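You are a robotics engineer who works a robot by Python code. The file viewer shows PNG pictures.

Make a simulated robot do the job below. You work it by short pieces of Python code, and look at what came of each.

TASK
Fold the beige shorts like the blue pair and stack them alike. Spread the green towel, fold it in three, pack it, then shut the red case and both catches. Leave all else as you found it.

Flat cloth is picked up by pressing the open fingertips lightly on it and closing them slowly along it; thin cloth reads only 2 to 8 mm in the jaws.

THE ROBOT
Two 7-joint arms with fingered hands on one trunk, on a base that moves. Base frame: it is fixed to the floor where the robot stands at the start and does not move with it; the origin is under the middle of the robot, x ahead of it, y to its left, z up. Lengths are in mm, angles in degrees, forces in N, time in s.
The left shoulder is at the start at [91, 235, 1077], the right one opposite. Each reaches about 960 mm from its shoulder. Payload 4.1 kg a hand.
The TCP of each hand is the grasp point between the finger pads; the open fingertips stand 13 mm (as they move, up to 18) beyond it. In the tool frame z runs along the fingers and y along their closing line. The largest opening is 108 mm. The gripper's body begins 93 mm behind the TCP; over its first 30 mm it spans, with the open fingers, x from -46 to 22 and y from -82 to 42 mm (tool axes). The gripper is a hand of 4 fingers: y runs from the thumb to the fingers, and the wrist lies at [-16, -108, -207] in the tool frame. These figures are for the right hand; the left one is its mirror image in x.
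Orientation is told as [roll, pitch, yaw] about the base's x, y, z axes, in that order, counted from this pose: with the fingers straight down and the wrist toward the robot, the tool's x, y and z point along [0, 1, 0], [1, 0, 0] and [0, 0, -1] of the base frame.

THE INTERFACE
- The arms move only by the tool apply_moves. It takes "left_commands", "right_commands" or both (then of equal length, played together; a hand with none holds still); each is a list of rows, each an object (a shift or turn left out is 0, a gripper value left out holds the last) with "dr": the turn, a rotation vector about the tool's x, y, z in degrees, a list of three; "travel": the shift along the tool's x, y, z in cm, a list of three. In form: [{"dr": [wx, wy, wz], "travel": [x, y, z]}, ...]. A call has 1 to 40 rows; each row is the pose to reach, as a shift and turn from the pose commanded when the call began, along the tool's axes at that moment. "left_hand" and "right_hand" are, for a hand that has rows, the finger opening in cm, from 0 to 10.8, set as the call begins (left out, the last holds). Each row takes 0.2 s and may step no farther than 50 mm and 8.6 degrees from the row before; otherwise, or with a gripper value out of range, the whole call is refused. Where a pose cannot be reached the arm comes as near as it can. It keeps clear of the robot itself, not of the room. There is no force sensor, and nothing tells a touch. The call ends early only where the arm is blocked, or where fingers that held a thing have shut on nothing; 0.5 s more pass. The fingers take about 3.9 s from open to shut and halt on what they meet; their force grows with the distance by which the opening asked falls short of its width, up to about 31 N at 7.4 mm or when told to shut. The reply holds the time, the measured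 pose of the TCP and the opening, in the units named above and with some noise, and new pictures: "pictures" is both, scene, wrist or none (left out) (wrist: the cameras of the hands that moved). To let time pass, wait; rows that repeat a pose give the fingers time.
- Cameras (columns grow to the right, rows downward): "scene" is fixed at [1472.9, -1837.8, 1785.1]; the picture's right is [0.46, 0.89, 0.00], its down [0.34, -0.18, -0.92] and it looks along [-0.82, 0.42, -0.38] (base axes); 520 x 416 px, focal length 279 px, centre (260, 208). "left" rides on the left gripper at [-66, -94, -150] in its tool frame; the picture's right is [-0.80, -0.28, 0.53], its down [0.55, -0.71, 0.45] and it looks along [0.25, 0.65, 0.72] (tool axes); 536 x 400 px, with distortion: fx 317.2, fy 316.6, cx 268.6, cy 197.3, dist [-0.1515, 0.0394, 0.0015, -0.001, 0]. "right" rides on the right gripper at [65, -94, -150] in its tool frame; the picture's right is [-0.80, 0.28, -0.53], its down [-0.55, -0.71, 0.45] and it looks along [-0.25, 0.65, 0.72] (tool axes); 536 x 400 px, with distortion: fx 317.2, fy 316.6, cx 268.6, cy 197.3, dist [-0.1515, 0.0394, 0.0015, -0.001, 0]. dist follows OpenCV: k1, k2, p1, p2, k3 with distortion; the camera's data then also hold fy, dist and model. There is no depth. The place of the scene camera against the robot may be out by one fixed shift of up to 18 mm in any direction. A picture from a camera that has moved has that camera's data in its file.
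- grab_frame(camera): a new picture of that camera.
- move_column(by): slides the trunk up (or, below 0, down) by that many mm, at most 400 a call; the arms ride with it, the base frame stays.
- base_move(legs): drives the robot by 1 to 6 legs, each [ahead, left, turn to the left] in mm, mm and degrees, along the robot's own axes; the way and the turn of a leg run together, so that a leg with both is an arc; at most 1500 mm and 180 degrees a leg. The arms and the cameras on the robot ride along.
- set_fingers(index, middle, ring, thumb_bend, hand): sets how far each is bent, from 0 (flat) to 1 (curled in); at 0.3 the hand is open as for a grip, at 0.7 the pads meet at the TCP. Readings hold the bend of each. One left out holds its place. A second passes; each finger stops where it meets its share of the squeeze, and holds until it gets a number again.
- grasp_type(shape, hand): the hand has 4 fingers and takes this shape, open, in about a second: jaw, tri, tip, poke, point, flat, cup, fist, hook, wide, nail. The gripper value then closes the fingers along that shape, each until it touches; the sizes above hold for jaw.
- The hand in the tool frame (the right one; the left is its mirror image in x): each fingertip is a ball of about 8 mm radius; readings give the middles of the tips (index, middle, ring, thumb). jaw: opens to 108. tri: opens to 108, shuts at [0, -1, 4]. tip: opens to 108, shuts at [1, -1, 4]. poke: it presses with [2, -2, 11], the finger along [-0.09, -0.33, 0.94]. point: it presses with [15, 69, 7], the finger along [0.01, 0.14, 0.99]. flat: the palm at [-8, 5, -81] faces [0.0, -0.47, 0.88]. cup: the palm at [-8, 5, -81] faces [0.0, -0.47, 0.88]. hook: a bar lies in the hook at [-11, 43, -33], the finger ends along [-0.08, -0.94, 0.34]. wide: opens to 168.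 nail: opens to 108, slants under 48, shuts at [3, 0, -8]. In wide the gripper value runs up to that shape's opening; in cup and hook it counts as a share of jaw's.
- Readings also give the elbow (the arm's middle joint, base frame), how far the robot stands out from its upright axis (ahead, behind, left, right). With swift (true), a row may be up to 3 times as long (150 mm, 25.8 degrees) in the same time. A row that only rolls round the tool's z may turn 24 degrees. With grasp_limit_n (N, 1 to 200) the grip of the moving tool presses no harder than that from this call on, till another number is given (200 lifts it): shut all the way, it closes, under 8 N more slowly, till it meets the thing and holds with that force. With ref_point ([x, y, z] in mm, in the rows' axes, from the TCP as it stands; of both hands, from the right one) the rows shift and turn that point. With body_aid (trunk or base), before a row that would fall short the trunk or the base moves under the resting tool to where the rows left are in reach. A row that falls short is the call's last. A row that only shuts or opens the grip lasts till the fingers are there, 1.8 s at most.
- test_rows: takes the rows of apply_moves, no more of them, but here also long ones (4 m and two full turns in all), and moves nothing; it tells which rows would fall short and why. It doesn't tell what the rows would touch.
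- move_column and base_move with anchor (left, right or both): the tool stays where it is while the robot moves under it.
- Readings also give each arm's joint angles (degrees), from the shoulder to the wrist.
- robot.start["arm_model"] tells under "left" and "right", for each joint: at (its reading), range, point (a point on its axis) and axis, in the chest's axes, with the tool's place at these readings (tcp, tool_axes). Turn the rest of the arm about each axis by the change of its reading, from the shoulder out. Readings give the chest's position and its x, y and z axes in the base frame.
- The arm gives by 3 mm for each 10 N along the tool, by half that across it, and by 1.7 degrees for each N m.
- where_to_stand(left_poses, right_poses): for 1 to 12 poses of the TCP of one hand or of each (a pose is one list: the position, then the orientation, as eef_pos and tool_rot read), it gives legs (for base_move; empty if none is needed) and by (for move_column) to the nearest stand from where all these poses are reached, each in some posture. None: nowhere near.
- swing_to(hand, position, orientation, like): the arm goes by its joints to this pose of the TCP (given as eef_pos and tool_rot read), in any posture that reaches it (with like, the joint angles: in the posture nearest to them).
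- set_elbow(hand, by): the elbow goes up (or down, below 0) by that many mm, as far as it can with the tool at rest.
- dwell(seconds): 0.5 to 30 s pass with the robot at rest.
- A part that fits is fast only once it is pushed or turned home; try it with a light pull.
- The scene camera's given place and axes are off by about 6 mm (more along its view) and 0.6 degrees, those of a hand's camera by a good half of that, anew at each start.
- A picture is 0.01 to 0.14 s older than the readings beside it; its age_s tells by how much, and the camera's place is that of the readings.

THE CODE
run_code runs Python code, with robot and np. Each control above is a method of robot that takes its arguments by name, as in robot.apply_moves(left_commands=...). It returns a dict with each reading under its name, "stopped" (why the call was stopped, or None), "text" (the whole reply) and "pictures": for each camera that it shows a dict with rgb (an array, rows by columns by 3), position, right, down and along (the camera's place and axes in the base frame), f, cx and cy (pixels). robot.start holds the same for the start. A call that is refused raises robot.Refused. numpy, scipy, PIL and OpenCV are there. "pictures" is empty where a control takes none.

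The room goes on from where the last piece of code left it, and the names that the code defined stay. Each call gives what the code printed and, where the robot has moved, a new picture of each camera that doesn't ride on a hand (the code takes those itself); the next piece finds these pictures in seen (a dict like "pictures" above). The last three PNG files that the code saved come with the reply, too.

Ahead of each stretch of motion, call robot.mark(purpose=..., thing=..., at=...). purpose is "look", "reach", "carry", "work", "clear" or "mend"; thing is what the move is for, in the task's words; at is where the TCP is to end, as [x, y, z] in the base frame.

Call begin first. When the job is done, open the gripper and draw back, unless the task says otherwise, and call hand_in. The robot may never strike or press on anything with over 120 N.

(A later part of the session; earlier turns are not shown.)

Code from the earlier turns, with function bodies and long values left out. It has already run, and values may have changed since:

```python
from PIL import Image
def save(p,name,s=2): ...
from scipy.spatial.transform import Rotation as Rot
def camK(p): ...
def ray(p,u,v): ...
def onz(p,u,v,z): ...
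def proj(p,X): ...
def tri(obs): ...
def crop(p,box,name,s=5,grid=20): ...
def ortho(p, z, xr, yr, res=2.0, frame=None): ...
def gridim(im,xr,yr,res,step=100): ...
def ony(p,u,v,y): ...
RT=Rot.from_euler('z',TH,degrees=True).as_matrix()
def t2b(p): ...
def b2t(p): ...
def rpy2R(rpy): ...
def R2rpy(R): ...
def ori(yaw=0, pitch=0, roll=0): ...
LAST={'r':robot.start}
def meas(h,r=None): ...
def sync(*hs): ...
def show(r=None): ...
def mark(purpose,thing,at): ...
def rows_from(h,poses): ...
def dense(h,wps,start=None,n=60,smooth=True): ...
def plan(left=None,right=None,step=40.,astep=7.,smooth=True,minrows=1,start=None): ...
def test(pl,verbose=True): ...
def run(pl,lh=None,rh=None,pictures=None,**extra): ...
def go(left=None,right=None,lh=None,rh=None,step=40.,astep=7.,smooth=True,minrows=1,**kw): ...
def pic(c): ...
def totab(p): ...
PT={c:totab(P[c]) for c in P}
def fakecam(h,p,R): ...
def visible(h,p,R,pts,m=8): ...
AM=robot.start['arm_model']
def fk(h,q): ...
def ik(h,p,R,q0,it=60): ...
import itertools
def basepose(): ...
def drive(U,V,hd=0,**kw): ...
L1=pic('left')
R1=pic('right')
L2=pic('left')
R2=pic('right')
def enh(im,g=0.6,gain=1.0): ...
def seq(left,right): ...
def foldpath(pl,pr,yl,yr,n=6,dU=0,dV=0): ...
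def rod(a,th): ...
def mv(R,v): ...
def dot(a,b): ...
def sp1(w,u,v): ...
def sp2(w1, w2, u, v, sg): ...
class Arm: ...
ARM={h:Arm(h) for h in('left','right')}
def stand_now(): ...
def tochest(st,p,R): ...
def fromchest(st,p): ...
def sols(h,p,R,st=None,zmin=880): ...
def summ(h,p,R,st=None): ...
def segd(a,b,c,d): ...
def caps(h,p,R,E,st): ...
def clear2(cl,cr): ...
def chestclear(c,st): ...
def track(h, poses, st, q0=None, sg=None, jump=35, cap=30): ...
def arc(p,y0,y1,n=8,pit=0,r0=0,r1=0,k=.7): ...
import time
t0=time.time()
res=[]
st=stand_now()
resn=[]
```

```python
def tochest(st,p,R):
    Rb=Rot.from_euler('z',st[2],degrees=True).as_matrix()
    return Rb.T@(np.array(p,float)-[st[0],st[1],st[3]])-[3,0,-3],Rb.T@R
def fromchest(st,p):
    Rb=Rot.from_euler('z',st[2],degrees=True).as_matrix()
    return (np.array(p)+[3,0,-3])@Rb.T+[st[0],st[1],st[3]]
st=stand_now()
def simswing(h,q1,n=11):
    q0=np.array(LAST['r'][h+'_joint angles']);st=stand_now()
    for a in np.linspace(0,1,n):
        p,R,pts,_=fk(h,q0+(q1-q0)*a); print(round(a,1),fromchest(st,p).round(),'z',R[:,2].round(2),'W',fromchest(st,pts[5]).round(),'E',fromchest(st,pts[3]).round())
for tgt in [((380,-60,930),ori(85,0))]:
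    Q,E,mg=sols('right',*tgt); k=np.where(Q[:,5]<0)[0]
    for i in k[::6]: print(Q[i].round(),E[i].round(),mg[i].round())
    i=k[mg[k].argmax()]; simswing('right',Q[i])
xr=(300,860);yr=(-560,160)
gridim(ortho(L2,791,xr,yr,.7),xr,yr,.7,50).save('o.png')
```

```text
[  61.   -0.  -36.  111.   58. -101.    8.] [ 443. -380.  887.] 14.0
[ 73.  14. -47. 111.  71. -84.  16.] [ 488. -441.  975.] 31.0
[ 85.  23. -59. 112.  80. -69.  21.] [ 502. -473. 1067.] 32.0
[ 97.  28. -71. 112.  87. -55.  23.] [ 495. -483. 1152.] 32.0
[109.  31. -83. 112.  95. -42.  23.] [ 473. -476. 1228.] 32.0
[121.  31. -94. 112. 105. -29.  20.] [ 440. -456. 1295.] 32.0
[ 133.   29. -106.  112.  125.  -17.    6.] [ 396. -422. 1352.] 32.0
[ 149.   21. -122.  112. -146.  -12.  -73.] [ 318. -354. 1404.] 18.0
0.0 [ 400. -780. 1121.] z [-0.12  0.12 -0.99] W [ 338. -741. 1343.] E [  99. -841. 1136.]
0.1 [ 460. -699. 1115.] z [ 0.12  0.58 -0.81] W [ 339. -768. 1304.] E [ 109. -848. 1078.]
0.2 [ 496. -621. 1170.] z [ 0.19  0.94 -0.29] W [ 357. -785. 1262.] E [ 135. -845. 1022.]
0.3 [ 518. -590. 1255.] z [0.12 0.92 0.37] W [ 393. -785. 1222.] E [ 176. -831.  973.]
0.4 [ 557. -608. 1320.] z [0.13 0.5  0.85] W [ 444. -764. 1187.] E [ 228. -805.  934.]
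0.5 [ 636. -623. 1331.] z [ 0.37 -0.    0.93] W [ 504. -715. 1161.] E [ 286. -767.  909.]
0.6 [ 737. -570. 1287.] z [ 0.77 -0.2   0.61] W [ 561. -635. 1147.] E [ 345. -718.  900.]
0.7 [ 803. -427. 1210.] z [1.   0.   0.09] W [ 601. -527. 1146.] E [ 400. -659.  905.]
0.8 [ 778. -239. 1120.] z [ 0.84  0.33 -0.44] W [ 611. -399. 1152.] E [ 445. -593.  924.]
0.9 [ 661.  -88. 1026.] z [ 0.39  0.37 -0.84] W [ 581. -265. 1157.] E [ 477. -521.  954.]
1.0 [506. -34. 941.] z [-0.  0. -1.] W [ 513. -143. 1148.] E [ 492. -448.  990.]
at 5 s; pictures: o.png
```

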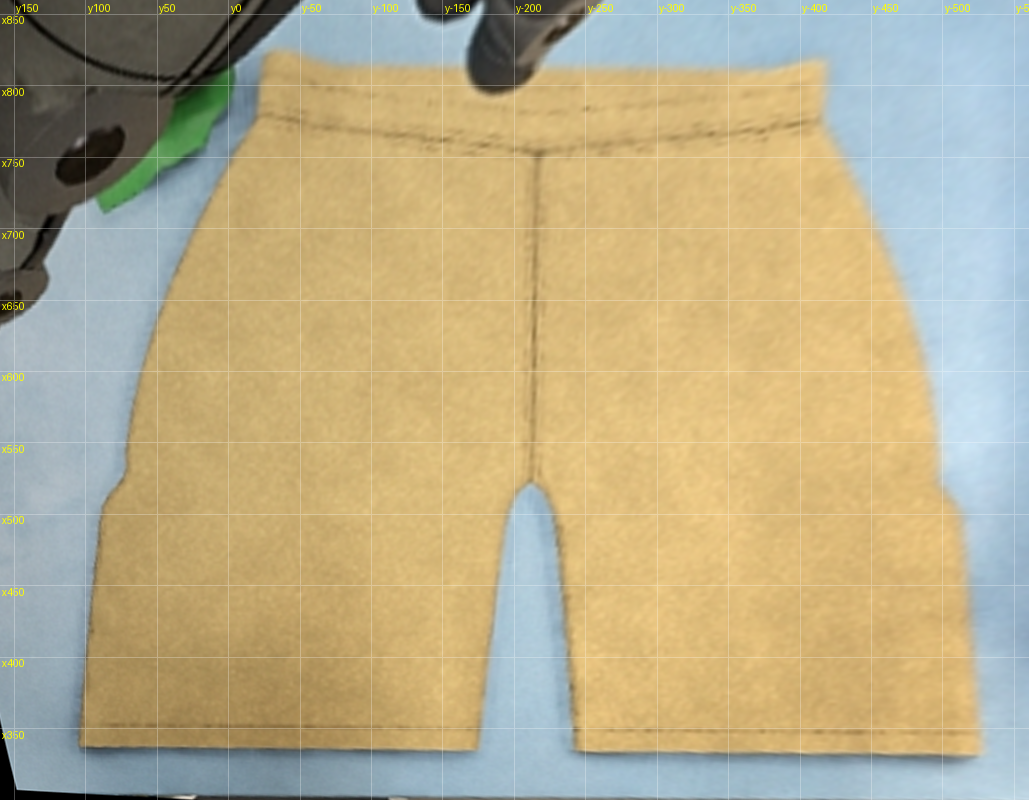

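```python
def bfk(h,Q):
    A=ARM[h];n=len(Q);R=np.broadcast_to(np.eye(3),(n,3,3));t=np.zeros((n,3));pts=np.empty((n,7,3));axs=np.empty((n,7,3))
    if not hasattr(A,'K'):
        A.K=[np.array([[0,-a[2],a[1]],[a[2],0,-a[0]],[-a[1],a[0],0]]) for a in A.ax];A.K2=[k@k for k in A.K]
    th=np.radians(Q-A.at);s=np.sin(th);c=1-np.cos(th)
    for i in range(7):
        pts[:,i]=R@A.pt[i]+t;axs[:,i]=R@A.ax[i]
        R=R@(np.eye(3)+s[:,i,None,None]*A.K[i]+c[:,i,None,None]*A.K2[i])
        t=pts[:,i]-R@A.pt[i]
    return R@np.array(AM[h]['tcp'])+t,R@A.Rt,pts,axs
rng=np.random.default_rng(0)
def bik(h,p,R,Q,it=22,free=slice(1,7)):
    A=ARM[h];Q=Q.copy()
    for k in range(it+1):
        pp,RR,pts,axs=bfk(h,Q)
        e=np.concatenate([(p-pp)/300,Rot.from_matrix(R@RR.transpose(0,2,1)).as_rotvec()],1)
        if k==it: break
        J=np.concatenate([np.cross(axs,pp[:,None]-pts)/300,axs],2).transpose(0,2,1)[:,:,free]
        dq=(J.transpose(0,2,1)@np.linalg.solve(J@J.transpose(0,2,1)+1e-3*np.eye(6),e[...,None]))[...,0]
        dq*=np.minimum(1,0.6/np.maximum(1e-9,np.abs(dq).max(1)))[:,None]
        Q[:,free]+=np.degrees(dq);Q[:,1:]=(Q[:,1:]+180)%360-180
        Q[:,3]=np.clip(Q[:,3],5,160);Q[:,1]=np.clip(Q[:,1],-40,165)
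    return Q,np.linalg.norm(e,axis=1),pts
def solve(h,p,R):
    A=ARM[h];q1=np.arange(-64,170,4.);S=[]
    for q5,q6 in((90,-70),(-90,70),(20,-60),(-150,50),(150,-50),(-20,50)):
        Q=np.zeros((len(q1),7));Q[:,0]=q1;Q[:,1]=50;Q[:,2]=np.clip(30-q1*1.2,-140,140);Q[:,3]=100;Q[:,4]=q5;Q[:,5]=q6;Q[:,6]=0 if q6<0 else -150;S.append(Q)
    Q,e,pts=bik(h,p,R,np.concatenate(S))
    mg=np.minimum(Q-A.rg[:,0],A.rg[:,1]-Q).min(1);k=(e<3e-3)&(mg>0)
    Q,pts,mg=Q[k],pts[k],mg[k]
    if len(Q):
        _,i=np.unique((Q/3).round(),axis=0,return_index=True);Q,pts,mg=Q[i],pts[i],mg[i]
    return Q,pts[:,3],mg
for h in ARM: ARM[h].solve=(lambda p,R,h=h:solve(h,p,R))
t0=time.time()
for h in ARM:
    Q,E,mg=sols(h,*meas(h)); qn=np.array(LAST['r'][h+'_joint angles'])
    i=np.abs(Q-qn).max(1).argmin(); print(h,len(Q),Q[i].round(),qn)
print(time.time()-t0)
st=stand_now()
for h,p,y in(('right',(365,60),90),('right',(365,60),70),('left',(785,-55),-60),('left',(365,60),-80),('right',(785,-55),60)):
    for pp,R in arc(p,y,y,n=4): print(h,y,pp.round(),summ(h,pp,R,st))
```

```text
left 89 [ 64.  88.  -8. 118. 124. -93.   7.] [ 65.1  91.2 -10.7 118.4 125.8 -89.5   5.1]
right 87 [ -20.   99.   62.   98.  -97.  114. -134.] [ -13.5   97.7   57.6   98.1  -98.   115.8 -133.8]
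0.0928645133972168
right 90 [365.  60. 805.] m15 q[148, -7, -117, 110, 147, 16, 2] e[297, -193, 1309] | m31 q[112, 8, -106, 113, 45, -24, 72] e[465, -329, 1189]
right 90 [365. -19. 939.] m28 q[136, 24, -117, 116, -13, 5, 140] e[387, -391, 1356] | m17 q[136, 25, -114, 126, 42, -6, 87] e[386, -396, 1358]
right 90 [ 365. -211.  994.] m13 q[128, 59, -110, 130, -46, 25, 158] e[359, -624, 1334] | m10 q[160, 42, -128, 132, -150, -18, -77] e[243, -487, 1456]
right 90 [ 365. -402.  939.] m11 q[-52, 126, 49, 132, -39, 39, 121] e[208, -778, 1244]
right 90 [ 365. -481.  805.] m15 q[8, 76, -14, 128, -76, 70, 129] e[159, -832, 964] | m0 q[-44, 134, 27, 143, 144, -18, -69] e[232, -747, 1275]
right 70 [365.  60. 805.] m28 q[104, 5, -87, 98, -114, 47, -122] e[474, -324, 1141] | m28 q[116, 6, -107, 116, 37, -37, 101] e[451, -307, 1206]
right 70 [365. -19. 939.] m33 q[132, 24, -99, 111, -88, 27, -127] e[400, -389, 1341] | m16 q[144, 22, -119, 127, 24, -13, 127] e[346, -367, 1387]
right 70 [ 365. -211.  994.] m13 q[72, 29, -28, 131, -97, 100, -146] e[485, -547, 1008]
right 70 [ 365. -402.  939.] m8 q[-56, 122, 58, 136, -59, 36, 156] e[190, -792, 1230]
right 70 [ 365. -481.  805.] m10 q[0, 58, 6, 134, -92, 83, 151] e[129, -792, 861]
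left -60 [785. -55. 805.] m46 q[84, 49, -101, 60, -38, 42, 122] e[454, 191, 1092] | m62 q[76, 50, -74, 80, 102, -49, -21] e[445, 208, 1061]
left -60 [ 785. -103.  885.] m40 q[92, 48, -100, 61, -41, 46, 132] e[461, 169, 1138] | m61 q[84, 49, -74, 82, 103, -53, -14] e[456, 186, 1105]
left -60 [ 785. -218.  919.] m32 q[100, 37, -106, 57, -37, 44, 140] e[483, 87, 1168] | m61 q[92, 39, -78, 77, 101, -51, -4] e[484, 108, 1133]
left -60 [ 785. -333.  885.] m28 q[100, 21, -108, 45, -35, 43, 144] e[496, -12, 1139] | m46 q[96, 24, -85, 66, 102, -46, 0] e[498, 6, 1128]
left -60 [ 785. -380.  805.] m29 q[92, 11, -104, 32, -40, 42, 142] e[494, -64, 1065] | m36 q[92, 13, -89, 56, 100, -40, -1] e[497, -50, 1079]
left -80 [365.  60. 805.] m16 q[0, 54, 10, 128, -87, 93, 136] e[127, 328, 840]
left -80 [365. -19. 939.] m11 q[-52, 119, 50, 133, -47, 41, 132] e[169, 352, 1221]
left -80 [ 365. -211.  994.] m12 q[68, 33, -26, 130, -90, 97, -159] e[471, 134, 993]
left -80 [ 365. -402.  939.] m27 q[112, 29, -83, 113, -90, 42, -145] e[467, 7, 1243] | m16 q[140, 27, -120, 128, 12, -7, 123] e[366, -45, 1378]
left -80 [ 365. -481.  805.] m33 q[100, 10, -87, 101, -110, 43, -138] e[487, -86, 1127] | m28 q[124, 7, -118, 115, 15, -20, 118] e[430, -142, 1253]
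right 60 [785. -55. 805.] m27 q[96, 8, -120, 32, -20, 39, 137] e[491, -366, 1080] | m34 q[92, 11, -87, 53, 100, -41, -2] e[495, -384, 1075]
right 60 [ 785. -103.  885.] m27 q[100, 19, -108, 42, -35, 43, 144] e[497, -425, 1135] | m44 q[96, 22, -84, 64, 101, -46, 1] e[499, -443, 1125]
right 60 [ 785. -218.  919.] m32 q[104, 35, -115, 58, -26, 41, 136] e[482, -519, 1187] | m60 q[92, 37, -78, 77, 100, -52, -3] e[488, -548, 1131]
right 60 [ 785. -333.  885.] m38 q[92, 47, -100, 61, -42, 46, 134] e[465, -611, 1137] | m62 q[84, 48, -74, 82, 101, -53, -12] e[461, -629, 1104]
right 60 [ 785. -380.  805.] m46 q[84, 49, -100, 60, -39, 42, 125] e[459, -635, 1091] | m63 q[76, 49, -74, 81, 100, -48, -19] e[450, -652, 1059]
at 5 s; pictures: none, as the robot has not moved
```

```python
def evalp(h,a,st,sg=None):
    m,Q,E=track(h,a,st,jump=45,sg=sg)
    if m<=0: return None
    return round(m),round(min(chestclear(caps(h,*a[i],E[i],st),st) for i in range(len(a)))),Q[[0,len(a)//2,-1]].round().astype(int).tolist(),E[[0,len(a)//2,-1]].round().astype(int).tolist()
t0=time.time()
for st in [stand_now(),(-20,-126,-15,1062),(27,-60,-20,1062),(-40,-226,0,1062)]:
    print(st)
    for y0,y1 in((90,40),(90,60),(110,55),(90,90)):
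        a=arc((365,62),y0,y1,n=8,k=.65)
        print(' R',y0,y1,evalp('right',a,st,1)); print('      ',evalp('right',a,st,-1))
    for y0,y1,pit in((-70,-80,0),(-80,-90,-15)):
        print(' L',y0,y1,pit,evalp('left',arc((785,-55),y0,y1,n=6,pit=pit),st,-1))
print(time.time()-t0)
```

```text
(np.float64(26.50957969803762), np.float64(-226.26465076152175), 0.10000000000000142, 1061.9)
 R 90 40 None
       None
 R 90 60 None
       None
 R 110 55 (0, 80, [[112, 6, -109, 90, -35, 18, 136], [140, 55, -127, 135, -34, 11, 150], [20, 102, -39, 139, -91, 31, 172]], [[463, -318, 1182], [328, -591, 1381], [146, -839, 1132]])
       None
 R 90 90 None
       None
 L -70 -80 0 (18, 260, [[72, 47, -63, 74, 104, -59, -35], [88, 34, -67, 68, 107, -63, -27], [84, 1, -49, 33, 87, -66, -41]], [[451, 194, 1033], [492, 88, 1104], [479, -109, 1025]])
 L -80 -90 -15 (30, 279, [[72, 52, -69, 85, 102, -46, -46], [88, 39, -72, 80, 102, -52, -34], [92, 14, -87, 56, 111, -41, -43]], [[433, 225, 1045], [482, 122, 1112], [497, -47, 1081]])
(-20, -126, -15, 1062)
 R 90 40 (16, 106, [[120, 5, -116, 101, -6, 4, 117], [136, 55, -127, 128, -30, 15, 145], [100, 87, -126, 121, -70, 16, 155]], [[360, -307, 1225], [193, -563, 1366], [74, -734, 1197]])
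       None
 R 90 60 (21, 110, [[120, 5, -116, 101, -6, 4, 117], [124, 57, -113, 123, -40, 27, 146], [76, 87, -98, 116, -56, 34, 123]], [[360, -307, 1225], [218, -597, 1316], [65, -749, 1139]])
       (8, 110, [[116, 7, -108, 112, 56, -12, 53], [144, 50, -117, 135, 152, -14, -27], [116, 80, -137, 135, 115, -14, -33]], [[369, -326, 1210], [176, -515, 1405], [108, -704, 1250]])
 R 110 55 (23, 143, [[100, 6, -96, 85, -51, 37, 131], [112, 57, -98, 119, -48, 38, 147], [72, 88, -92, 117, -62, 33, 133]], [[390, -351, 1112], [241, -620, 1264], [57, -752, 1132]])
       (6, 143, [[104, 7, -91, 106, 104, -31, -14], [136, 54, -109, 134, 145, -21, -28], [112, 83, -136, 138, 90, -13, -9]], [[387, -350, 1144], [195, -550, 1374], [90, -717, 1232]])
 R 90 90 (28, 114, [[120, 5, -116, 101, -6, 4, 117], [104, 56, -88, 116, -50, 46, 142], [52, 77, -62, 105, -59, 66, 103]], [[360, -307, 1225], [259, -627, 1225], [90, -749, 1045]])
       (13, 114, [[112, 8, -104, 113, 62, -18, 45], [132, 54, -105, 131, 150, -28, -38], [104, 78, -117, 123, 140, -41, -77]], [[376, -340, 1190], [208, -559, 1358], [135, -710, 1217]])
 L -70 -80 0 None
 L -80 -90 -15 (29, 285, [[80, 64, -88, 88, 107, -32, -37], [88, 48, -77, 78, 100, -48, -28], [84, 17, -71, 44, 96, -49, -42]], [[468, 254, 1106], [504, 144, 1125], [491, -44, 1041]])
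(27, -60, -20, 1062)
 R 90 40 (14, 69, [[120, 9, -115, 109, -30, 2, 135], [124, 66, -112, 130, -50, 28, 158], [100, 91, -131, 120, -49, 19, 124]], [[387, -295, 1236], [178, -584, 1310], [36, -676, 1193]])
       None
 R 90 60 (16, 74, [[120, 9, -115, 109, -30, 2, 135], [120, 65, -109, 128, -42, 32, 141], [92, 89, -121, 115, -38, 33, 99]], [[387, -295, 1236], [189, -590, 1295], [50, -681, 1176]])
       (2, 74, [[120, 10, -116, 116, 2, -4, 103], [140, 61, -114, 142, 143, -20, -25], [112, 85, -131, 130, 130, -25, -54]], [[387, -299, 1237], [159, -527, 1379], [73, -660, 1232]])
 R 110 55 (21, 107, [[104, 10, -100, 99, -50, 29, 130], [96, 63, -78, 123, -56, 51, 150], [56, 90, -75, 114, -58, 42, 121]], [[411, -339, 1146], [226, -622, 1193], [18, -693, 1107]])
       (6, 107, [[124, 7, -102, 116, 135, -11, -36], [140, 59, -114, 137, 158, -25, -46], [116, 85, -137, 132, 126, -20, -47]], [[375, -268, 1258], [168, -517, 1382], [74, -656, 1242]])
 R 90 90 (24, 74, [[120, 9, -115, 109, -30, 2, 135], [88, 58, -68, 120, -58, 60, 146], [44, 76, -51, 102, -60, 75, 96]], [[387, -295, 1236], [247, -621, 1150], [64, -691, 1023]])
       (8, 74, [[116, 11, -111, 122, 33, -12, 70], [132, 61, -105, 136, 153, -32, -46], [104, 80, -118, 119, 144, -48, -87]], [[394, -318, 1219], [183, -543, 1352], [116, -659, 1216]])
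 L -70 -80 0 (28, 284, [[56, 60, -50, 95, 84, -58, -8], [80, 46, -62, 82, 92, -61, -5], [84, 16, -69, 42, 97, -54, -23]], [[528, 302, 997], [575, 169, 1081], [542, -26, 1041]])
 L -80 -90 -15 (30, 292, [[40, 46, -24, 102, 64, -72, -25], [68, 41, -44, 90, 71, -70, -15], [80, 21, -69, 59, 81, -49, -22]], [[496, 276, 884], [568, 167, 1005], [555, 13, 1024]])
(-40, -226, 0, 1062)
 R 90 40 None
       None
 R 90 60 (12, 140, [[120, 6, -120, 95, -3, 3, 124], [136, 55, -126, 126, -38, 15, 157], [92, 96, -119, 129, -73, 21, 150]], [[376, -308, 1226], [278, -593, 1366], [154, -814, 1180]])
       None
 R 110 55 (10, 146, [[104, 8, -104, 80, -40, 30, 131], [132, 56, -123, 125, -32, 19, 144], [104, 94, -132, 130, -81, 17, 162]], [[414, -343, 1139], [290, -604, 1349], [161, -806, 1201]])
       None
 R 90 90 (20, 167, [[120, 6, -120, 95, -3, 3, 124], [120, 58, -108, 121, -44, 30, 148], [36, 86, -49, 119, -65, 55, 119]], [[376, -308, 1226], [321, -628, 1299], [154, -830, 1054]])
       (5, 167, [[104, 11, -99, 106, 65, -28, 45], [140, 53, -115, 135, 141, -16, -19], [120, 83, -140, 138, 134, -22, -63]], [[417, -360, 1147], [264, -570, 1388], [211, -761, 1256]])
 L -70 -80 0 None
 L -80 -90 -15 None
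13.59999680519104
at 5 s; pictures: none, as the robot has not moved
```

```python
def testq(pl):
    r=test(pl,False); return '\n'.join(l for l in r['text'].split('\n') if 'fingertips' not in l)
st=stand_now()
for yr_,pr in((70,0),(80,0),(80,10),(65,10)):
  for yl_,plt in((-75,-10),):
    Rr=ori(yr_); Rr=Rot.from_euler('y',pr,degrees=True).as_matrix()@Rr
    Rl=Rot.from_euler('y',plt,degrees=True).as_matrix()@ori(yl_)
    right=[((470,-600,1050),ori(0,0)),((440,-250,960),ori(45)),((370,62,850),Rr),((370,62,803),Rr),((370,-88,960),Rr),((370,-245,815),Rr)]
    left=[((600,50,1080),ori(-60)),((740,-20,950),Rl),((785,-55,850),Rl),((785,-55,803),Rl),((785,-105,880),Rl),((785,-145,815),Rl)]
    f=seq(left,right); print(yr_,pr,yl_,plt,testq(f))
    pl=plan(left=left,right=right,step=90,astep=15)
    for h in pl:
        m,Q,E=track(h,pl[h],st,q0=np.array(LAST['r'][h+'_joint angles']),jump=40)
        print('  ',h,round(m),None if Q is None else Q[[-8,-6,-4,-1]].round().astype(int).tolist(),None if Q is None else E[[-8,-6,-4,-1]].round().astype(int).tolist())
```

```text
70 0 -75 -10 right hand would fall short: row 2, 3, 4, 5, 6 (row 2: joint 2 at its end (1 is at the shoulder); short by 44.0 mm and 6.0 degrees; another posture of the arm reaches the last pose; with body_aid the robot looks for a place from which the rows are in reach)
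   left 28 [[68, 51, -46, 86, 94, -68, -34], [64, 47, -53, 82, 91, -59, -38], [72, 47, -57, 84, 94, -60, -32], [68, 40, -57, 83, 85, -57, -28]] [[432, 224, 1030], [433, 212, 994], [449, 199, 1039], [459, 165, 995]]
   right 6 [[80, 12, -52, 112, -121, 89, -133], [72, 0, -61, 99, -130, 78, -146], [76, 10, -43, 116, -116, 95, -145], [48, 41, -43, 138, -116, 82, -160]] [[494, -413, 1015], [462, -354, 942], [489, -416, 991], [396, -655, 893]]
80 0 -75 -10 right hand would fall short: row 2, 3, 4, 5, 6 (row 2: joint 2 at its end (1 is at the shoulder); short by 44.0 mm and 6.0 degrees; another posture of the arm reaches the last pose; with body_aid the robot looks for a place from which the rows are in reach)
   left 28 [[68, 51, -46, 86, 93, -68, -34], [64, 47, -53, 82, 91, -59, -38], [72, 47, -57, 84, 94, -60, -32], [68, 40, -57, 83, 85, -57, -28]] [[432, 224, 1030], [433, 212, 994], [449, 199, 1039], [459, 165, 995]]
   right 9 [[96, 21, -68, 111, -109, 66, -130], [92, 7, -78, 96, -111, 52, -146], [92, 24, -61, 113, -100, 67, -149], [68, 52, -67, 135, -108, 57, -162]] [[498, -435, 1131], [488, -357, 1072], [501, -465, 1115], [427, -681, 1025]]
80 10 -75 -10 right hand would fall short: row 2, 3, 4, 5, 6 (row 2: joint 2 at its end (1 is at the shoulder); short by 44.0 mm and 6.0 degrees; another posture of the arm reaches the last pose; with body_aid the robot looks for a place from which the rows are in reach)
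   left 28 [[68, 50, -46, 86, 93, -68, -34], [64, 47, -53, 82, 92, -59, -38], [72, 47, -57, 84, 94, -60, -32], [68, 40, -57, 83, 85, -57, -28]] [[432, 224, 1030], [433, 212, 994], [449, 199, 1039], [459, 165, 995]]
   right 9 [[156, 9, -123, 109, -119, -7, -70], [144, -6, -122, 91, -118, -15, -82], [160, 12, -130, 109, -117, -28, -83], [128, 35, -138, 127, -101, -11, -142]] [[272, -276, 1397], [321, -204, 1299], [251, -289, 1415], [419, -486, 1324]]
65 10 -75 -10 right hand would fall short: row 2, 3, 4, 5, 6 (row 2: joint 2 at its end (1 is at the shoulder); short by 44.0 mm and 6.0 degrees; another posture of the arm reaches the last pose; with body_aid the robot looks for a place from which the rows are in reach)
   left 28 [[68, 51, -46, 86, 94, -68, -34], [64, 47, -53, 82, 91, -59, -38], [72, 47, -57, 84, 94, -60, -32], [68, 40, -57, 83, 85, -57, -28]] [[432, 224, 1030], [433, 212, 994], [449, 199, 1039], [459, 165, 995]]
   right 11 [[96, 21, -68, 109, -107, 68, -122], [92, 7, -78, 94, -109, 55, -131], [92, 24, -61, 111, -98, 70, -133], [68, 52, -66, 133, -107, 60, -146]] [[498, -434, 1131], [488, -356, 1072], [501, -464, 1114], [429, -678, 1024]]
at 5 s; pictures: scene
```

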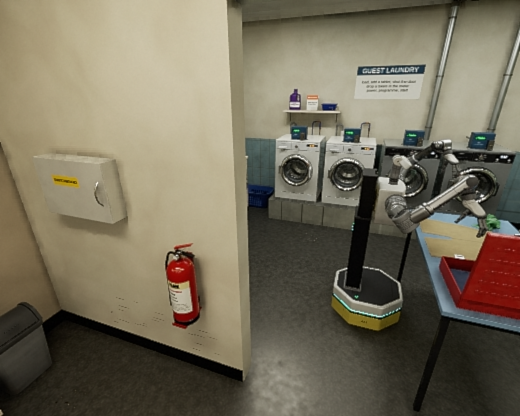

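```python
def simtrack(h,poses,st=None,q0=None,start=None,W=np.ones(7),sub=4,kn=0.):
    st=st or stand_now(); q=np.array(q0 if q0 is not None else LAST['r'][h+'_joint angles'],float); A=ARM[h]; out=[];E=[];err=[]
    pp,RR,_,_=bfk(h,q[None]); prev=(pp[0],RR[0])
    for p,R in poses:
        p,R=tochest(st,p,R); rv=Rot.from_matrix(R@prev[1].T).as_rotvec()
        n=int(max(1,np.linalg.norm(p-prev[0])/12,np.linalg.norm(rv)/.04))
        for a in list(np.linspace(0,1,n+1)[1:])+[1,1]:
            pt=prev[0]+(p-prev[0])*a;Rt=Rot.from_rotvec(rv*a).as_matrix()@prev[1]
            pp,RR,pts,axs=[x[0] for x in bfk(h,q[None])]
            e=np.r_[(pt-pp)/300,Rot.from_matrix(Rt@RR.T).as_rotvec()]
            J=np.r_[np.cross(axs,pp-pts).T/300,axs.T];w=W.copy()
            for _ in range(3):
                dq=w*(J.T@np.linalg.solve((J*w)@J.T+1e-4*np.eye(6),e)); qn=q+np.degrees(dq)
                b=(qn<A.rg[:,0])|(qn>A.rg[:,1])
                if not b.any(): break
                w=np.where(b,1e-6,w)
            q=np.clip(q+np.degrees(dq)*min(1,.3/max(1e-9,abs(dq).max())),A.rg[:,0],A.rg[:,1])
        pp,RR,pts,axs=[x[0] for x in bfk(h,q[None])]
        prev=(p,R);out.append(q.copy());E.append(fromchest(st,pts[3]));err.append(np.linalg.norm(p-pp))
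    return np.array(out),np.array(E),np.array(err)
for h,q0,t in(('left',[73.5,55.4,-46.4,128.7,63.2,-102.6,79.0],((480,90,1170),ori(-55,0))),('right',[36.8,89.9,-2.9,119.0,-95.4,87.9,-140.7],((400,-780,1120),ori(-45,10)))):
    Q,E,er=simtrack(h,[t],q0=q0);print(h,Q[-1].round(),E[-1].round(),er,LAST['r'][h+'_joint angles'])
Q,E,er=simtrack('right',right);print(Q.round(),E.round(),er.round())
```

```text
left [ 62.  85.  -4. 118. 123. -95.   8.] [ 257.  361. 1137.] [8.89352847e-08] [65.1, 91.2, -10.7, 118.4, 125.8, -89.5, 5.1]
right [ -19.   98.   61.   98.  -97.  114. -134.] [  94. -840. 1141.] [1.79283702e-07] [-13.5, 97.7, 57.6, 98.1, -98.0, 115.8, -133.8]
[[ -14.  106.   40.  118.  -83.   74. -145.]
 [ -60.  146.   81.  127.  -87.   40. -137.]
 [ -61.  147.   85.  135.  -84.   35. -138.]
 [ -61.  147.   85.  136.  -84.   34. -138.]
 [ -62.  147.   86.  134.  -83.   31. -141.]
 [ -64.  147.   55.  133.  -71.   14. -172.]] [[ 118. -828. 1181.]
 [ 307. -691. 1275.]
 [ 313. -684. 1276.]
 [ 314. -685. 1274.]
 [ 316. -686. 1270.]
 [ 322. -696. 1251.]] [  0.  34. 334. 351. 147.  75.]
at 5 s; pictures: none, as the robot has not moved
```

```python
def margin(h,Q): A=ARM[h]; return np.minimum(Q-A.rg[:,0],A.rg[:,1]-Q).min()
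def rx(a): return Rot.from_euler('x',a,degrees=True).as_matrix()
def ry(a): return Rot.from_euler('y',a,degrees=True).as_matrix()
st=stand_now()
for y0,y1,pr in((75,75,0),(90,80,0),(90,90,10),(75,65,10)):
    Ra=ry(pr)@ori(y0);Rb=ry(pr)@ori(y1);Rm=ry(pr)@ori((y0+y1)/2)
    path=[((370,62,803),Ra),((370,-88,950),Rm),((370,-245,815),Rb)]
    Q0,E0,mg=sols('right',(370,62,870),Ra)
    out=[]
    for q,e in zip(Q0,E0):
        if e[2]<980: continue
        Q,E,er=simtrack('right',path,q0=q)
        if er.max()<2: out.append((round(margin('right',np.r_[Q,q[None]])),q.round().astype(int).tolist(),Q[-1].round().astype(int).tolist(),e.round().astype(int).tolist(),E[-1].round().astype(int).tolist()))
    print(y0,y1,pr)
    for nm,f in(('A',lambda q:q[5]>0 and q[6]<0),('B',lambda q:q[5]>0 and q[6]>0),('C',lambda q:q[5]<0)):
        o=sorted([x for x in out if f(x[1])],key=lambda x:-x[0])[:2]
        for x in o: print('  ',nm,x)
```

```text
75 75 0
   A (8, [80, 1, -58, 97, -121, 77, -150], [54, 46, -50, 136, -112, 73, -162], [476, -347, 995], [407, -671, 935])
   A (8, [84, 3, -61, 97, -118, 73, -147], [59, 48, -56, 136, -112, 68, -159], [482, -350, 1022], [417, -677, 970])
   C (3, [156, -3, -117, 97, -123, -5, -70], [121, 42, -117, 141, -148, 25, -92], [259, -206, 1352], [430, -529, 1298])
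   C (1, [140, 6, -121, 108, -2, -7, 151], [124, 40, -146, 141, -32, -25, 137], [359, -273, 1327], [429, -525, 1301])
90 80 0
   A (9, [100, 10, -79, 93, -93, 46, -163], [85, 55, -85, 135, -109, 42, -154], [486, -358, 1130], [440, -665, 1115])
   A (9, [104, 10, -83, 93, -89, 41, -163], [91, 54, -92, 135, -111, 37, -151], [481, -355, 1155], [442, -653, 1147])
   B (1, [128, 9, -112, 97, -41, 10, 169], [124, 39, -145, 138, -42, -20, 144], [415, -309, 1282], [427, -523, 1304])
   C (7, [156, -5, -123, 93, -114, -21, -91], [114, 47, -113, 137, -128, 21, -122], [259, -199, 1344], [438, -576, 1261])
   C (6, [152, -2, -118, 94, -127, -14, -82], [119, 43, -117, 138, -141, 20, -105], [283, -216, 1345], [431, -544, 1290])
90 90 10
   B (16, [120, 11, -110, 95, -26, 15, 153], [107, 51, -125, 128, -47, 10, 140], [446, -333, 1243], [439, -616, 1220])
   B (12, [124, 10, -114, 100, -3, 10, 133], [110, 50, -132, 132, -26, 4, 118], [433, -324, 1262], [438, -606, 1236])
   C (16, [148, -2, -120, 90, -129, -24, -76], [126, 37, -130, 128, -137, -9, -111], [306, -220, 1331], [422, -494, 1319])
   C (11, [152, -5, -126, 89, -118, -30, -83], [129, 33, -136, 126, -121, -15, -127], [283, -201, 1330], [417, -469, 1328])
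75 65 10
   A (11, [80, 3, -59, 92, -110, 71, -152], [56, 46, -53, 133, -108, 72, -151], [480, -358, 997], [413, -671, 950])
   A (11, [84, 5, -63, 92, -106, 67, -151], [62, 49, -59, 133, -107, 66, -149], [486, -362, 1024], [422, -677, 986])
   B (3, [132, 8, -118, 103, -3, 2, 151], [122, 42, -144, 139, -25, -18, 143], [399, -301, 1299], [429, -542, 1294])
   C (8, [156, -6, -124, 92, -117, -21, -70], [119, 44, -118, 135, -128, 19, -102], [259, -196, 1341], [432, -548, 1286])
   C (7, [152, -3, -118, 94, -131, -14, -60], [124, 40, -122, 137, -143, 17, -83], [283, -214, 1343], [424, -515, 1311])
at 5 s; pictures: none, as the robot has not moved
```

```python
def ori2(yaw,tilt=0,lean=0):
    # tilt about closing axis (tool y), lean about tool x
    return ori(yaw)@Rot.from_euler('yx',[tilt,lean],degrees=True).as_matrix()
def check(pl,every=3,st=None,q0=None,verbose=True):
    st=st or stand_now();S={}
    for h in('left','right'):
        if h in pl: S[h]=(pl[h],)+simtrack(h,pl[h],st,q0=(q0 or {}).get(h))
    n=len(next(iter(pl.values())))
    for h in('left','right'):
        if h not in pl: S[h]=([meas(h)]*n,np.array([LAST['r'][h+'_joint angles']]*n),np.array([b2t(LAST['r'][h+'_elbow'])]*n),np.zeros(n))
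    C={h:[] for h in S}
    for h,(ps,Q,E,er) in S.items():
        _,_,pts,_=bfk(h,Q)
        for i in range(n):
            c=caps(h,*ps[i],E[i],st); k=fromchest(st,pts[i,4]); c[1]=(E[i],k,50); c.insert(2,(k,fromchest(st,pts[i,5]),45)); C[h].append(c)
    cl=[clear2(a,b) for a,b in zip(C['left'],C['right'])]
    if verbose:
        for h in pl:
            ps,Q,E,er=S[h];A=ARM[h];mg=np.minimum(Q-A.rg[:,0],A.rg[:,1]-Q);i,j=np.unravel_index(mg.argmin(),mg.shape)
            print(h,'rows',n,'err %.0f'%er.max(),'margin %.0f (j%d row %d)'%(mg.min(),j+1,i),'qend',Q[-1].round().astype(int).tolist(),'elbow end',E[-1].round(),'min elbow z %.0f'%E[:,2].min(),'elbow V range',E[:,1].min().round(),E[:,1].max().round(),'chest %.0f'%min(chestclear(c,st) for c in C[h][::2]))
        print('arm-arm clearance %.0f at row %d'%(min(cl),int(np.argmin(cl))))
    return {h:S[h][1][-1] for h in S}
Rr=ori2(75,8);Rl=ori2(-80,0)
print(Rr[:,2])
for via in [[((580,-560,1040),ori(0)),((540,-220,960),ori(50))],[((620,-560,1080),ori(-10)),((600,-250,1020),ori(35))],[((540,-520,1000),ori(10)),((480,-200,930),ori(55))]]:
    right=via+[((370,40,870),Rr),((357,68,838),Rr)]
    left=[((600,60,1090),ori(-60)),((720,0,980),ori(-72)),((778,-50,880),Rl),((782,-56,838),Rl)]
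    pl=plan(left=left,right=right,step=45,astep=8); check(pl); print(testq(pl))
```

```text
[-0.13443089  0.03602065 -0.99026807]
left rows 23 err 0 margin 25 (j6 row 0) qend [66, 39, -40, 69, 93, -80, -45] elbow end [458. 164. 990.] min elbow z 990 elbow V range 164.0 362.0 chest 287
right rows 23 err 334 margin 0 (j2 row 13) qend [-64, 147, 84, 133, -74, 29, -160] elbow end [ 320. -688. 1262.] min elbow z 1157 elbow V range -836.0 -681.0 chest 107
arm-arm clearance -10 at row 22
right hand would fall short: row 13, 14, 15, 16, 17, 18, 19, 20, 21, 22, 23 (row 13: joint 1, 2 at its end (1 is at the shoulder); short by 42.0 mm and 6.0 degrees; another posture of the arm reaches the last pose; with body_aid the robot looks for a place from which the rows are in reach)
left rows 25 err 0 margin 25 (j6 row 0) qend [66, 39, -40, 69, 93, -80, -45] elbow end [458. 164. 990.] min elbow z 990 elbow V range 164.0 362.0 chest 286
right rows 25 err 342 margin 0 (j2 row 13) qend [-58, 147, 83, 134, -71, 31, -156] elbow end [ 308. -682. 1283.] min elbow z 1165 elbow V range -833.0 -679.0 chest 104
arm-arm clearance -10 at row 24
right hand would fall short: row 12, 13, 14, 15, 16, 17, 18, 19, 20, 21, 22, 23, 24, 25 (row 12: joint 1, 2 at its end (1 is at the shoulder); short by 9.0 mm and 1.0 degrees; another posture of the arm reaches the last pose; with body_aid the robot looks for a place from which the rows are in reach)
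left rows 22 err 0 margin 25 (j6 row 0) qend [66, 39, -40, 69, 93, -80, -45] elbow end [458. 164. 990.] min elbow z 990 elbow V range 164.0 362.0 chest 287
right rows 22 err 329 margin 0 (j2 row 13) qend [-60, 147, 76, 135, -75, 21, -160] elbow end [ 313. -685. 1276.] min elbow z 1146 elbow V range -838.0 -680.0 chest 109
arm-arm clearance -10 at row 21
right hand would fall short: row 13, 14, 15, 16, 17, 18, 19, 20, 21, 22 (row 13: joint 1, 2 at its end (1 is at the shoulder); short by 35.0 mm and 4.0 degrees; another posture of the arm reaches the last pose; with body_aid the robot looks for a place from which the rows are in reach)
at 5 s; pictures: scene
```

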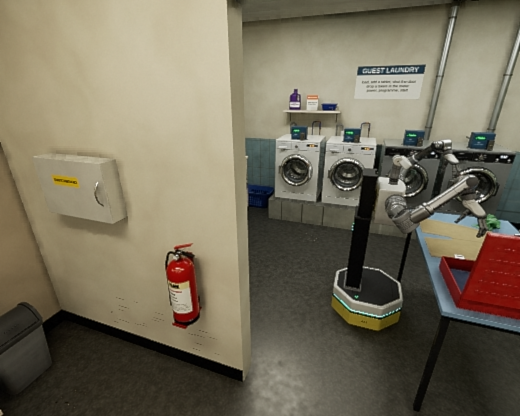

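```python
mid=((470,-220,960),ori2(55,4))
Q0,E0,mg=sols('right',*mid)
k=np.where((Q0[:,5]>0)&(Q0[:,6]<0)&(Q0[:,0]>60)&(Q0[:,0]<110))[0]
for i in k: print(Q0[i].round(),E0[i].round(),mg[i].round())
i=k[np.abs(Q0[k,0]-84).argmin()]; qs=Q0[i]; simswing('right',qs)
right=[((420,-90,925),ori2(66,6)),((362,55,870),Rr),((357,68,838),Rr)]
left=[((670,20,1020),ori(-70)),((778,-50,880),Rl),((782,-56,838),Rl)]
pl=plan(left=left,right=right,step=45,astep=8,start={'right':mid}); qe=check(pl,q0={'right':qs})
pl2=plan(left=[((782,-56,803),Rl),((782,-105,880),Rl),((782,-115,815),Rl)],right=[((357,68,803),Rr),((357,-70,950),Rr),((357,-215,815),Rr)],start={h:pl[h][-1] for h in pl}); check(pl2,q0=qe)
```

```text
[  64.   34.  -29.  120. -107.   96. -151.] [ 462. -593.  969.] 19.0
[  68.   40.  -35.  120. -103.   88. -149.] [ 461. -616. 1006.] 23.0
[  72.   44.  -41.  120. -101.   82. -147.] [ 458. -632. 1039.] 24.0
[  76.   48.  -47.  120.  -98.   76. -146.] [ 455. -643. 1069.] 24.0
[  80.   50.  -53.  120.  -97.   71. -145.] [ 450. -651. 1097.] 24.0
[  84.   53.  -58.  120.  -95.   66. -145.] [ 445. -655. 1122.] 24.0
[  88.   55.  -63.  121.  -93.   62. -144.] [ 440. -657. 1146.] 23.0
[  92.   56.  -69.  121.  -92.   58. -144.] [ 434. -658. 1168.] 23.0
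[  96.   57.  -74.  121.  -90.   54. -144.] [ 428. -657. 1189.] 23.0
[ 100.   58.  -79.  121.  -89.   50. -144.] [ 422. -655. 1209.] 23.0
[ 104.   58.  -84.  121.  -88.   46. -144.] [ 416. -652. 1229.] 23.0
[ 108.   59.  -89.  121.  -86.   43. -145.] [ 409. -647. 1247.] 23.0
0.0 [ 400. -780. 1121.] z [-0.12  0.12 -0.99] W [ 338. -741. 1343.] E [  99. -841. 1136.]
0.1 [ 427. -767. 1086.] z [-0.1   0.16 -0.98] W [ 354. -746. 1307.] E [ 112. -846. 1103.]
0.2 [ 460. -738. 1053.] z [-0.08  0.2  -0.98] W [ 378. -738. 1272.] E [ 136. -847. 1073.]
0.3 [ 495. -693. 1027.] z [-0.07  0.24 -0.97] W [ 405. -716. 1242.] E [ 168. -842. 1047.]
0.4 [ 527. -634. 1008.] z [-0.07  0.26 -0.96] W [ 433. -680. 1218.] E [ 208. -833. 1029.]
0.5 [ 550. -562.  997.] z [-0.08  0.28 -0.96] W [ 458. -631. 1202.] E [ 252. -817. 1019.]
0.6 [ 562. -484.  992.] z [-0.09  0.27 -0.96] W [ 475. -572. 1191.] E [ 299. -795. 1020.]
0.7 [ 558. -404.  990.] z [-0.09  0.24 -0.97] W [ 481. -507. 1186.] E [ 344. -767. 1032.]
0.8 [ 539. -330.  986.] z [-0.09  0.2  -0.98] W [ 476. -441. 1181.] E [ 385. -734. 1053.]
0.9 [ 508. -266.  976.] z [-0.08  0.13 -0.99] W [ 458. -380. 1175.] E [ 420. -696. 1084.]
1.0 [ 470. -220.  960.] z [-0.06  0.04 -1.  ] W [ 433. -326. 1165.] E [ 445. -655. 1122.]
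left rows 11 err 0 margin 25 (j6 row 0) qend [66, 39, -40, 69, 93, -80, -45] elbow end [458. 163. 990.] min elbow z 990 elbow V range 163.0 356.0 chest 296
right rows 11 err 0 margin 24 (j4 row 0) qend [88, 6, -71, 95, -109, 57, -144] elbow end [ 488. -360. 1044.] min elbow z 1044 elbow V range -639.0 -360.0 chest 106
arm-arm clearance -10 at row 10
left rows 12 err 0 margin 34 (j6 row 5) qend [66, 34, -43, 69, 90, -76, -41] elbow end [467. 132. 977.] min elbow z 973 elbow V range 132.0 161.0 chest 315
right rows 12 err 0 margin 12 (j4 row 11) qend [68, 48, -68, 132, -107, 56, -154] elbow end [ 442. -656. 1014.] min elbow z 1014 elbow V range -656.0 -361.0 chest 91
arm-arm clearance -2 at row 1
at 5 s; pictures: none, as the robot has not moved
```

```python
midl=((720,-10,960),ori2(-74,0))
Q0,E0,mg=sols('left',*midl)
k=np.where((Q0[:,5]<0)&(Q0[:,0]>70)&(Q0[:,0]<115))[0]
for i in k: print(Q0[i].round(),E0[i].round(),mg[i].round())
ql=Q0[k[np.abs(Q0[k,0]-96).argmin()]]; simswing('left',ql,6)
right=[((420,-90,925),ori2(66,6)),((362,55,870),Rr),((357,68,838),Rr)]
left=[((755,-32,920),ori(-77)),((779,-52,870),Rl),((782,-56,838),Rl)]
pl=plan(left=left,right=right,step=45,astep=8,start={'right':mid,'left':midl}); qe=check(pl,q0={'right':qs,'left':ql})
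pl2=plan(left=[((782,-56,803),Rl),((782,-105,880),Rl),((782,-115,815),Rl)],right=[((357,68,803),Rr),((357,-70,950),Rr),((357,-215,815),Rr)],start={h:pl[h][-1] for h in pl}); check(pl2,q0=qe)
```

```text
[ 72.  58. -45.  89. 105. -78. -28.] [ 413.  253. 1073.] 37.0
[ 76.  60. -53.  89. 110. -73. -30.] [ 409.  257. 1096.] 42.0
[ 80.  62. -59.  88. 114. -70. -32.] [ 406.  258. 1118.] 45.0
[ 84.  63. -66.  88. 118. -66. -33.] [ 403.  258. 1138.] 46.0
[ 88.  64. -72.  88. 121. -63. -35.] [ 401.  255. 1156.] 43.0
[ 92.  64. -79.  87. 125. -61. -37.] [ 399.  251. 1174.] 39.0
[ 96.  64. -85.  87. 129. -58. -40.] [ 397.  246. 1191.] 35.0
[100.  64. -91.  86. 134. -56. -43.] [ 396.  239. 1207.] 30.0
[104.  63. -98.  85. 139. -54. -46.] [ 395.  231. 1224.] 25.0
[ 108.   62. -104.   84.  144.  -53.  -49.] [ 395.  220. 1240.] 20.0
[ 112.   61. -111.   83.  150.  -51.  -54.] [ 395.  207. 1257.] 14.0
0.0 [ 477.   91. 1170.] z [ 0.  0. -1.] W [ 427.  189. 1377.] E [ 228.  366. 1162.]
0.2 [ 531.   63. 1140.] z [-0.05 -0.08 -1.  ] W [ 503.  183. 1340.] E [ 268.  352. 1157.]
0.4 [ 583.   32. 1102.] z [-0.08 -0.13 -0.99] W [ 572.  164. 1295.] E [ 307.  333. 1157.]
0.6 [ 632.    5. 1056.] z [-0.09 -0.14 -0.99] W [ 628.  140. 1248.] E [ 342.  308. 1163.]
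0.8 [ 677.  -11. 1007.] z [-0.06 -0.09 -0.99] W [ 672.  115. 1203.] E [ 372.  279. 1175.]
1.0 [720. -10. 960.] z [-0. -0. -1.] W [ 706.   99. 1167.] E [ 397.  246. 1191.]
left rows 8 err 0 margin 35 (j5 row 1) qend [86, 47, -83, 66, 128, -59, -54] elbow end [ 464.  171. 1109.] min elbow z 1109 elbow V range 171.0 235.0 chest 335
right rows 8 err 0 margin 25 (j4 row 0) qend [87, 6, -71, 95, -109, 57, -144] elbow end [ 488. -360. 1044.] min elbow z 1044 elbow V range -617.0 -360.0 chest 106
arm-arm clearance 30 at row 7
left rows 12 err 0 margin 36 (j5 row 5) qend [86, 42, -85, 67, 126, -54, -50] elbow end [ 478.  139. 1099.] min elbow z 1091 elbow V range 139.0 168.0 chest 325
right rows 12 err 0 margin 12 (j4 row 11) qend [68, 48, -68, 132, -107, 56, -154] elbow end [ 442. -656. 1014.] min elbow z 1014 elbow V range -656.0 -361.0 chest 91
arm-arm clearance 44 at row 1
at 5 s; pictures: none, as the robot has not moved
```

```python
def swing(h,p,R,like=None):
    kw={} if like is None else {'like':[float(x) for x in like]}
    r=robot.swing_to(hand=h,position=[float(x) for x in t2b(p)],orientation=[float(x) for x in R2rpy(RT@R)],**kw)
    LAST['r']=r; sync(h)
    if r['stopped']: print(r['text'])
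    return r
mark('reach','beige shorts',(782,-56,838))
swing('left',*midl,like=ql); La=pic('left')
mark('reach','beige shorts',(357,68,838))
swing('right',*mid,like=qs); show(); Ra=pic('right')
pl=plan(left=left,right=right,step=40,astep=8); check(pl); print(testq(pl))
save(La,'l.png');save(Ra,'r.png')
```

```text
left [719.2  -8.6 959.8] [  0.   -0.1 -74.1] open 107.8 cmd [719.1  -9.8 959.9] q [93, 65, -80, 89, 126, -60, -37] elb [ 395.  255. 1181.]
right [ 469.8 -219.9  960.5] [ 4.2  0.1 54.7] open 108.0 cmd [ 469.8 -219.9  960.5] q [84, 53, -57, 121, -95, 67, -144] elb [ 442. -655. 1122.]
base [  27. -226.] 0.1 chest z 1062.0 t 11.3 stopped None
left rows 9 err 0 margin 38 (j5 row 0) qend [84, 47, -79, 67, 125, -60, -53] elbow end [ 463.  174. 1099.] min elbow z 1099 elbow V range 174.0 241.0 chest 336
right rows 9 err 0 margin 25 (j4 row 0) qend [87, 6, -71, 95, -110, 58, -144] elbow end [ 487. -360. 1041.] min elbow z 1041 elbow V range -621.0 -360.0 chest 106
arm-arm clearance 29 at row 8
every row is in reach
at 11 s; pictures: scene, l.png, r.png
```

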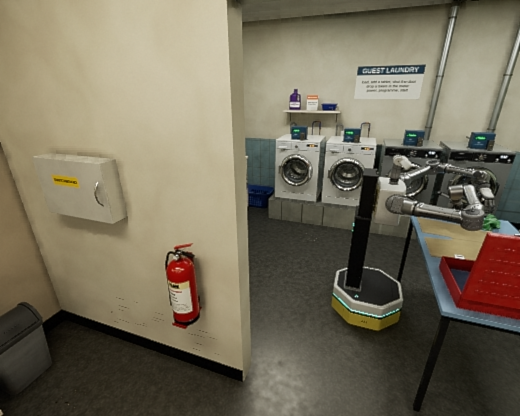

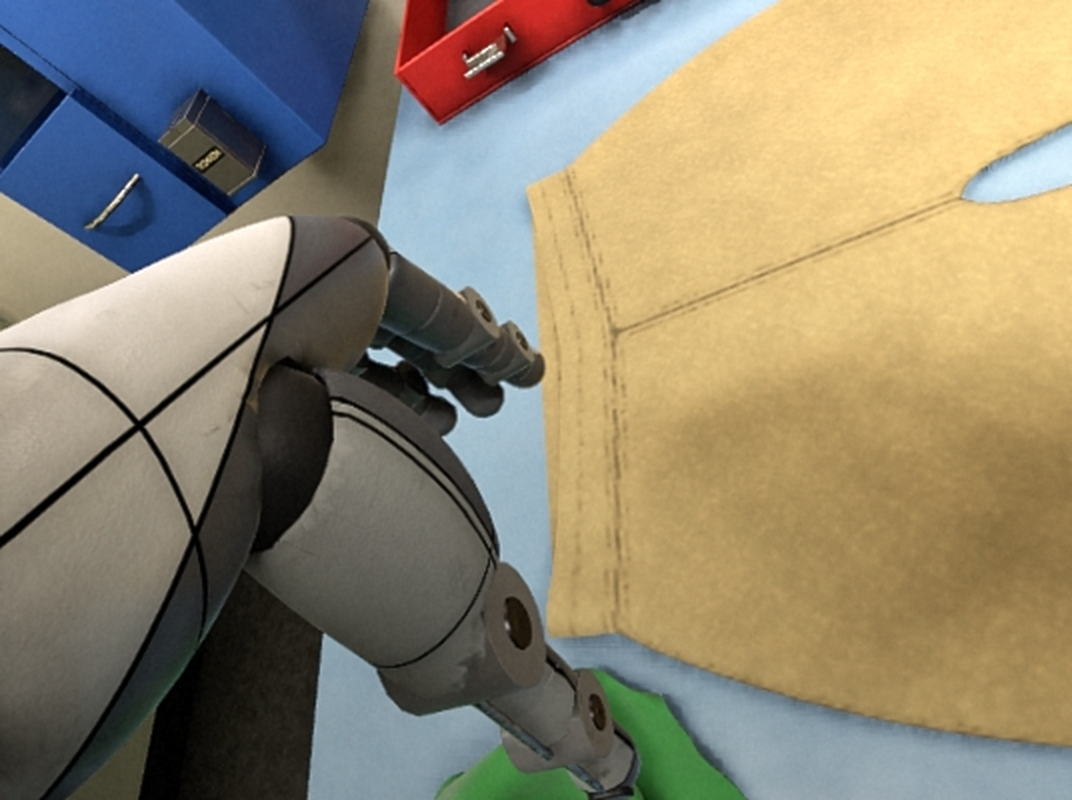

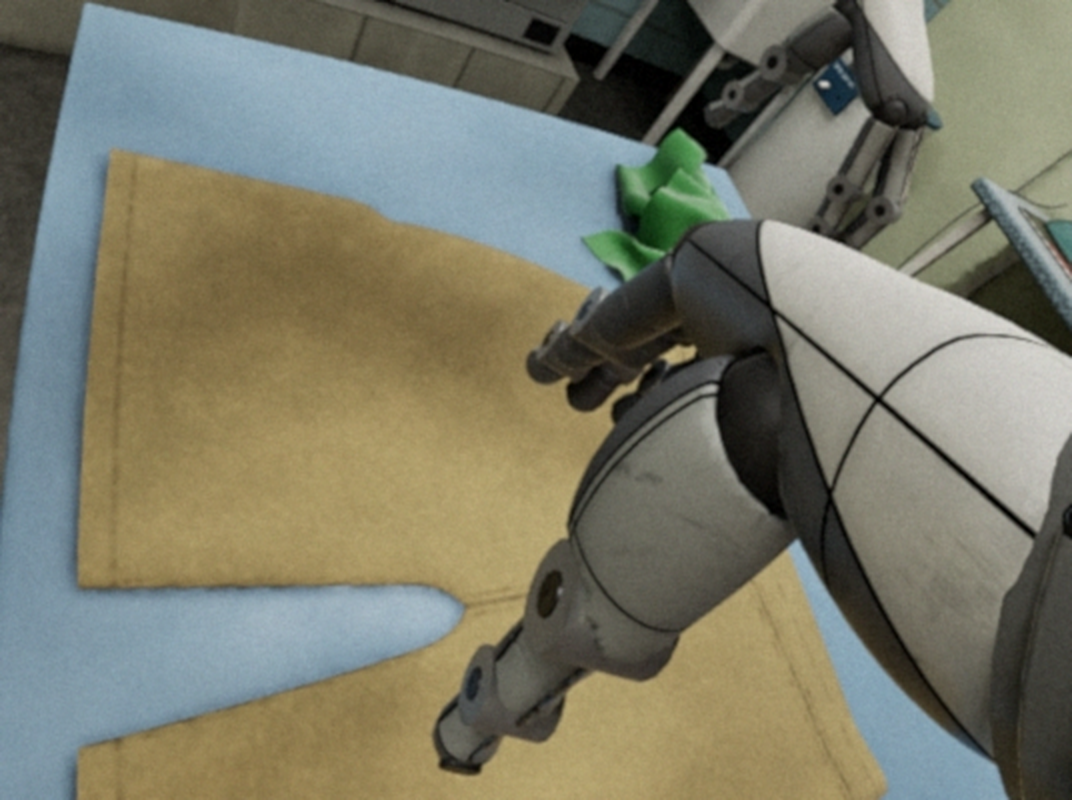

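```python
from scipy.optimize import least_squares
L0=PT['left'];R0p=PT['right']
for nm,h in(('L0','left'),('L1','left'),('L2','left'),('La','left'),('R0p','right'),('R1','right'),('R2','right'),('Ra','right')): globals()[nm]['h']=h
OBS={'seamT':[(L1,843,343),(R1,70,89),(L2,580,346),(La,617,333)],
'crotch':[(L2,781,329),(La,961,195),(Ra,466,607)],
'waistR':[(L1,1031,120),(R1,325,190),(L2,567,224),(La,527,187)],
'waistL':[(L1,562,421),(L2,492,498),(La,547,635)],
'hemLo':[(L2,1014,714),(Ra,110,150)],'hemLi':[(L2,1000,351),(Ra,78,587)],'hemRi':[(L2,992,283),(Ra,78,749)],
'hemRo':[(L2,963,71),(R0p,144,306)],
'caseFFtop':[(L0,447,148),(R1,611,214),(L2,508,98),(La,393,72)],
'caseFFbot':[(L0,493,200),(L2,537,135),(La,440,125)],
'caseNFtop':[(R2,122,706),(R0p,331,209)],
'caseNFbot':[(L2,932,19),(R0p,300,283)],
'latchA':[(R0p,192,86),(L0,942,186),(R1,304,642)],'latchB':[(R0p,195,130),(L0,1030,186),(R1,262,729)],
'blueW':[(R2,328,262),(R0p,432,60)],
'tableFL':[(L2,302,727),(Ra,723,168)],
'towelC':[(L2,545,622),(Ra,582,238)]}
CAL={'left':np.zeros(6),'right':np.zeros(6)}
def cal(p,x=None):
    x=CAL[p['h']] if x is None else x
    K,d,R,c=camK(p);q=dict(p);R2_=Rot.from_rotvec(x[3:],degrees=True).as_matrix()@R
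    q['position']=c+R.T@x[:3];q['right'],q['down'],q['along']=R2_;return q
names=list(OBS)
X0=np.array([tri([(p,u/2-.25,v/2-.25) for p,u,v in OBS[n]])[0] for n in names])
def resid(x):
    out=[];c={'left':x[:6],'right':x[6:12]};X=x[12:].reshape(-1,3)
    for n,Xi in zip(names,X):
        for p,u,v in OBS[n]: out+=list((proj(cal(p,c[p['h']]),Xi)[0]-[u/2-.25,v/2-.25])/.7)
    return np.r_[out,x[:3]/2.5,x[3:6]/.3,x[6:9]/2.5,x[9:12]/.3]
s=least_squares(resid,np.r_[np.zeros(12),X0.ravel()],loss='soft_l1')
print(s.x[:12].round(2),np.sqrt(np.mean(s.fun**2)))
for n,a,b in zip(names,X0,s.x[12:].reshape(-1,3)): print(n,a.round(1),b.round(1))
```

```text
[-2.59  0.25  7.41  0.43 -0.12  0.59  1.28  1.2  -0.74  0.24 -0.33 -0.08] 0.7906133506808231
seamT [ 752.6 -217.7  786.8] [ 758.4 -216.7  780. ]
crotch [ 522.8 -214.5  785.8] [ 528.5 -217.   780.8]
waistR [ 810.8 -411.2  795.8] [ 820.2 -413.2  786.6]
waistL [823.  -25.6 789.9] [822.9 -22.2 788. ]
hemLo [336.3 103.7 781.4] [339.7 101.7 780.6]
hemLi [ 335.5 -179.3  779.3] [ 339.4 -181.   776.9]
hemRi [ 335.9 -248.3  780.7] [ 339.4 -250.5  777.4]
hemRo [ 334.3 -526.8  793.2] [ 341.3 -533.1  783.6]
caseFFtop [ 924.  -624.3  874.7] [ 941.  -630.8  862.8]
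caseFFbot [ 930.7 -633.5  787.9] [ 939.9 -629.4  780.4]
caseNFtop [ 368.2 -641.8  861.6] [ 364.8 -644.5  862.4]
caseNFbot [ 355.2 -634.1  791.8] [ 363.6 -644.6  779.2]
latchA [ 485.5 -565.6  850.9] [ 490.3 -570.3  842.9]
latchB [ 442.2 -565.3  850.2] [ 446.  -570.3  842.9]
blueW [ 662.7 -842.9  796.2] [ 655.1 -847.5  800.1]
tableFL [1014.2  271.4  785.4] [1024.2  275.1  777.2]
towelC [720.5  92.7 779.5] [726.2  93.2 774.3]
at 11 s; pictures: none, as the robot has not moved
```

```python
def drawtips(p,h,name,cs,box):
    from PIL import ImageDraw
    pp,R=meas(h);T=np.array(LAST['r'][h+'_fingertips'])@R.T+pp;s_=6
    im=Image.fromarray(enh(np.asarray(p['rgb'],float),.7,1.2)).crop(box);im=im.resize((im.width*s_,im.height*s_),Image.BICUBIC);dr=ImageDraw.Draw(im)
    for x,col in cs:
        q=cal(p,x)
        for t,uv in zip(T,proj(q,T)):
            r=8*317/np.linalg.norm(t-q['position'])*s_;u=(uv[0]+.5-box[0])*s_;v=(uv[1]+.5-box[1])*s_
            dr.ellipse([u-r,v-r,u+r,v+r],outline=col)
    im.save(name)
drawtips(La,'left','l.png',[(np.zeros(6),'red'),(s.x[:6],'lime')],(190,140,340,400))
drawtips(Ra,'right','r.png',[(np.zeros(6),'red'),(s.x[6:12],'lime')],(196,140,346,400))
```

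```text
at 11 s; pictures: l.png, r.png
```

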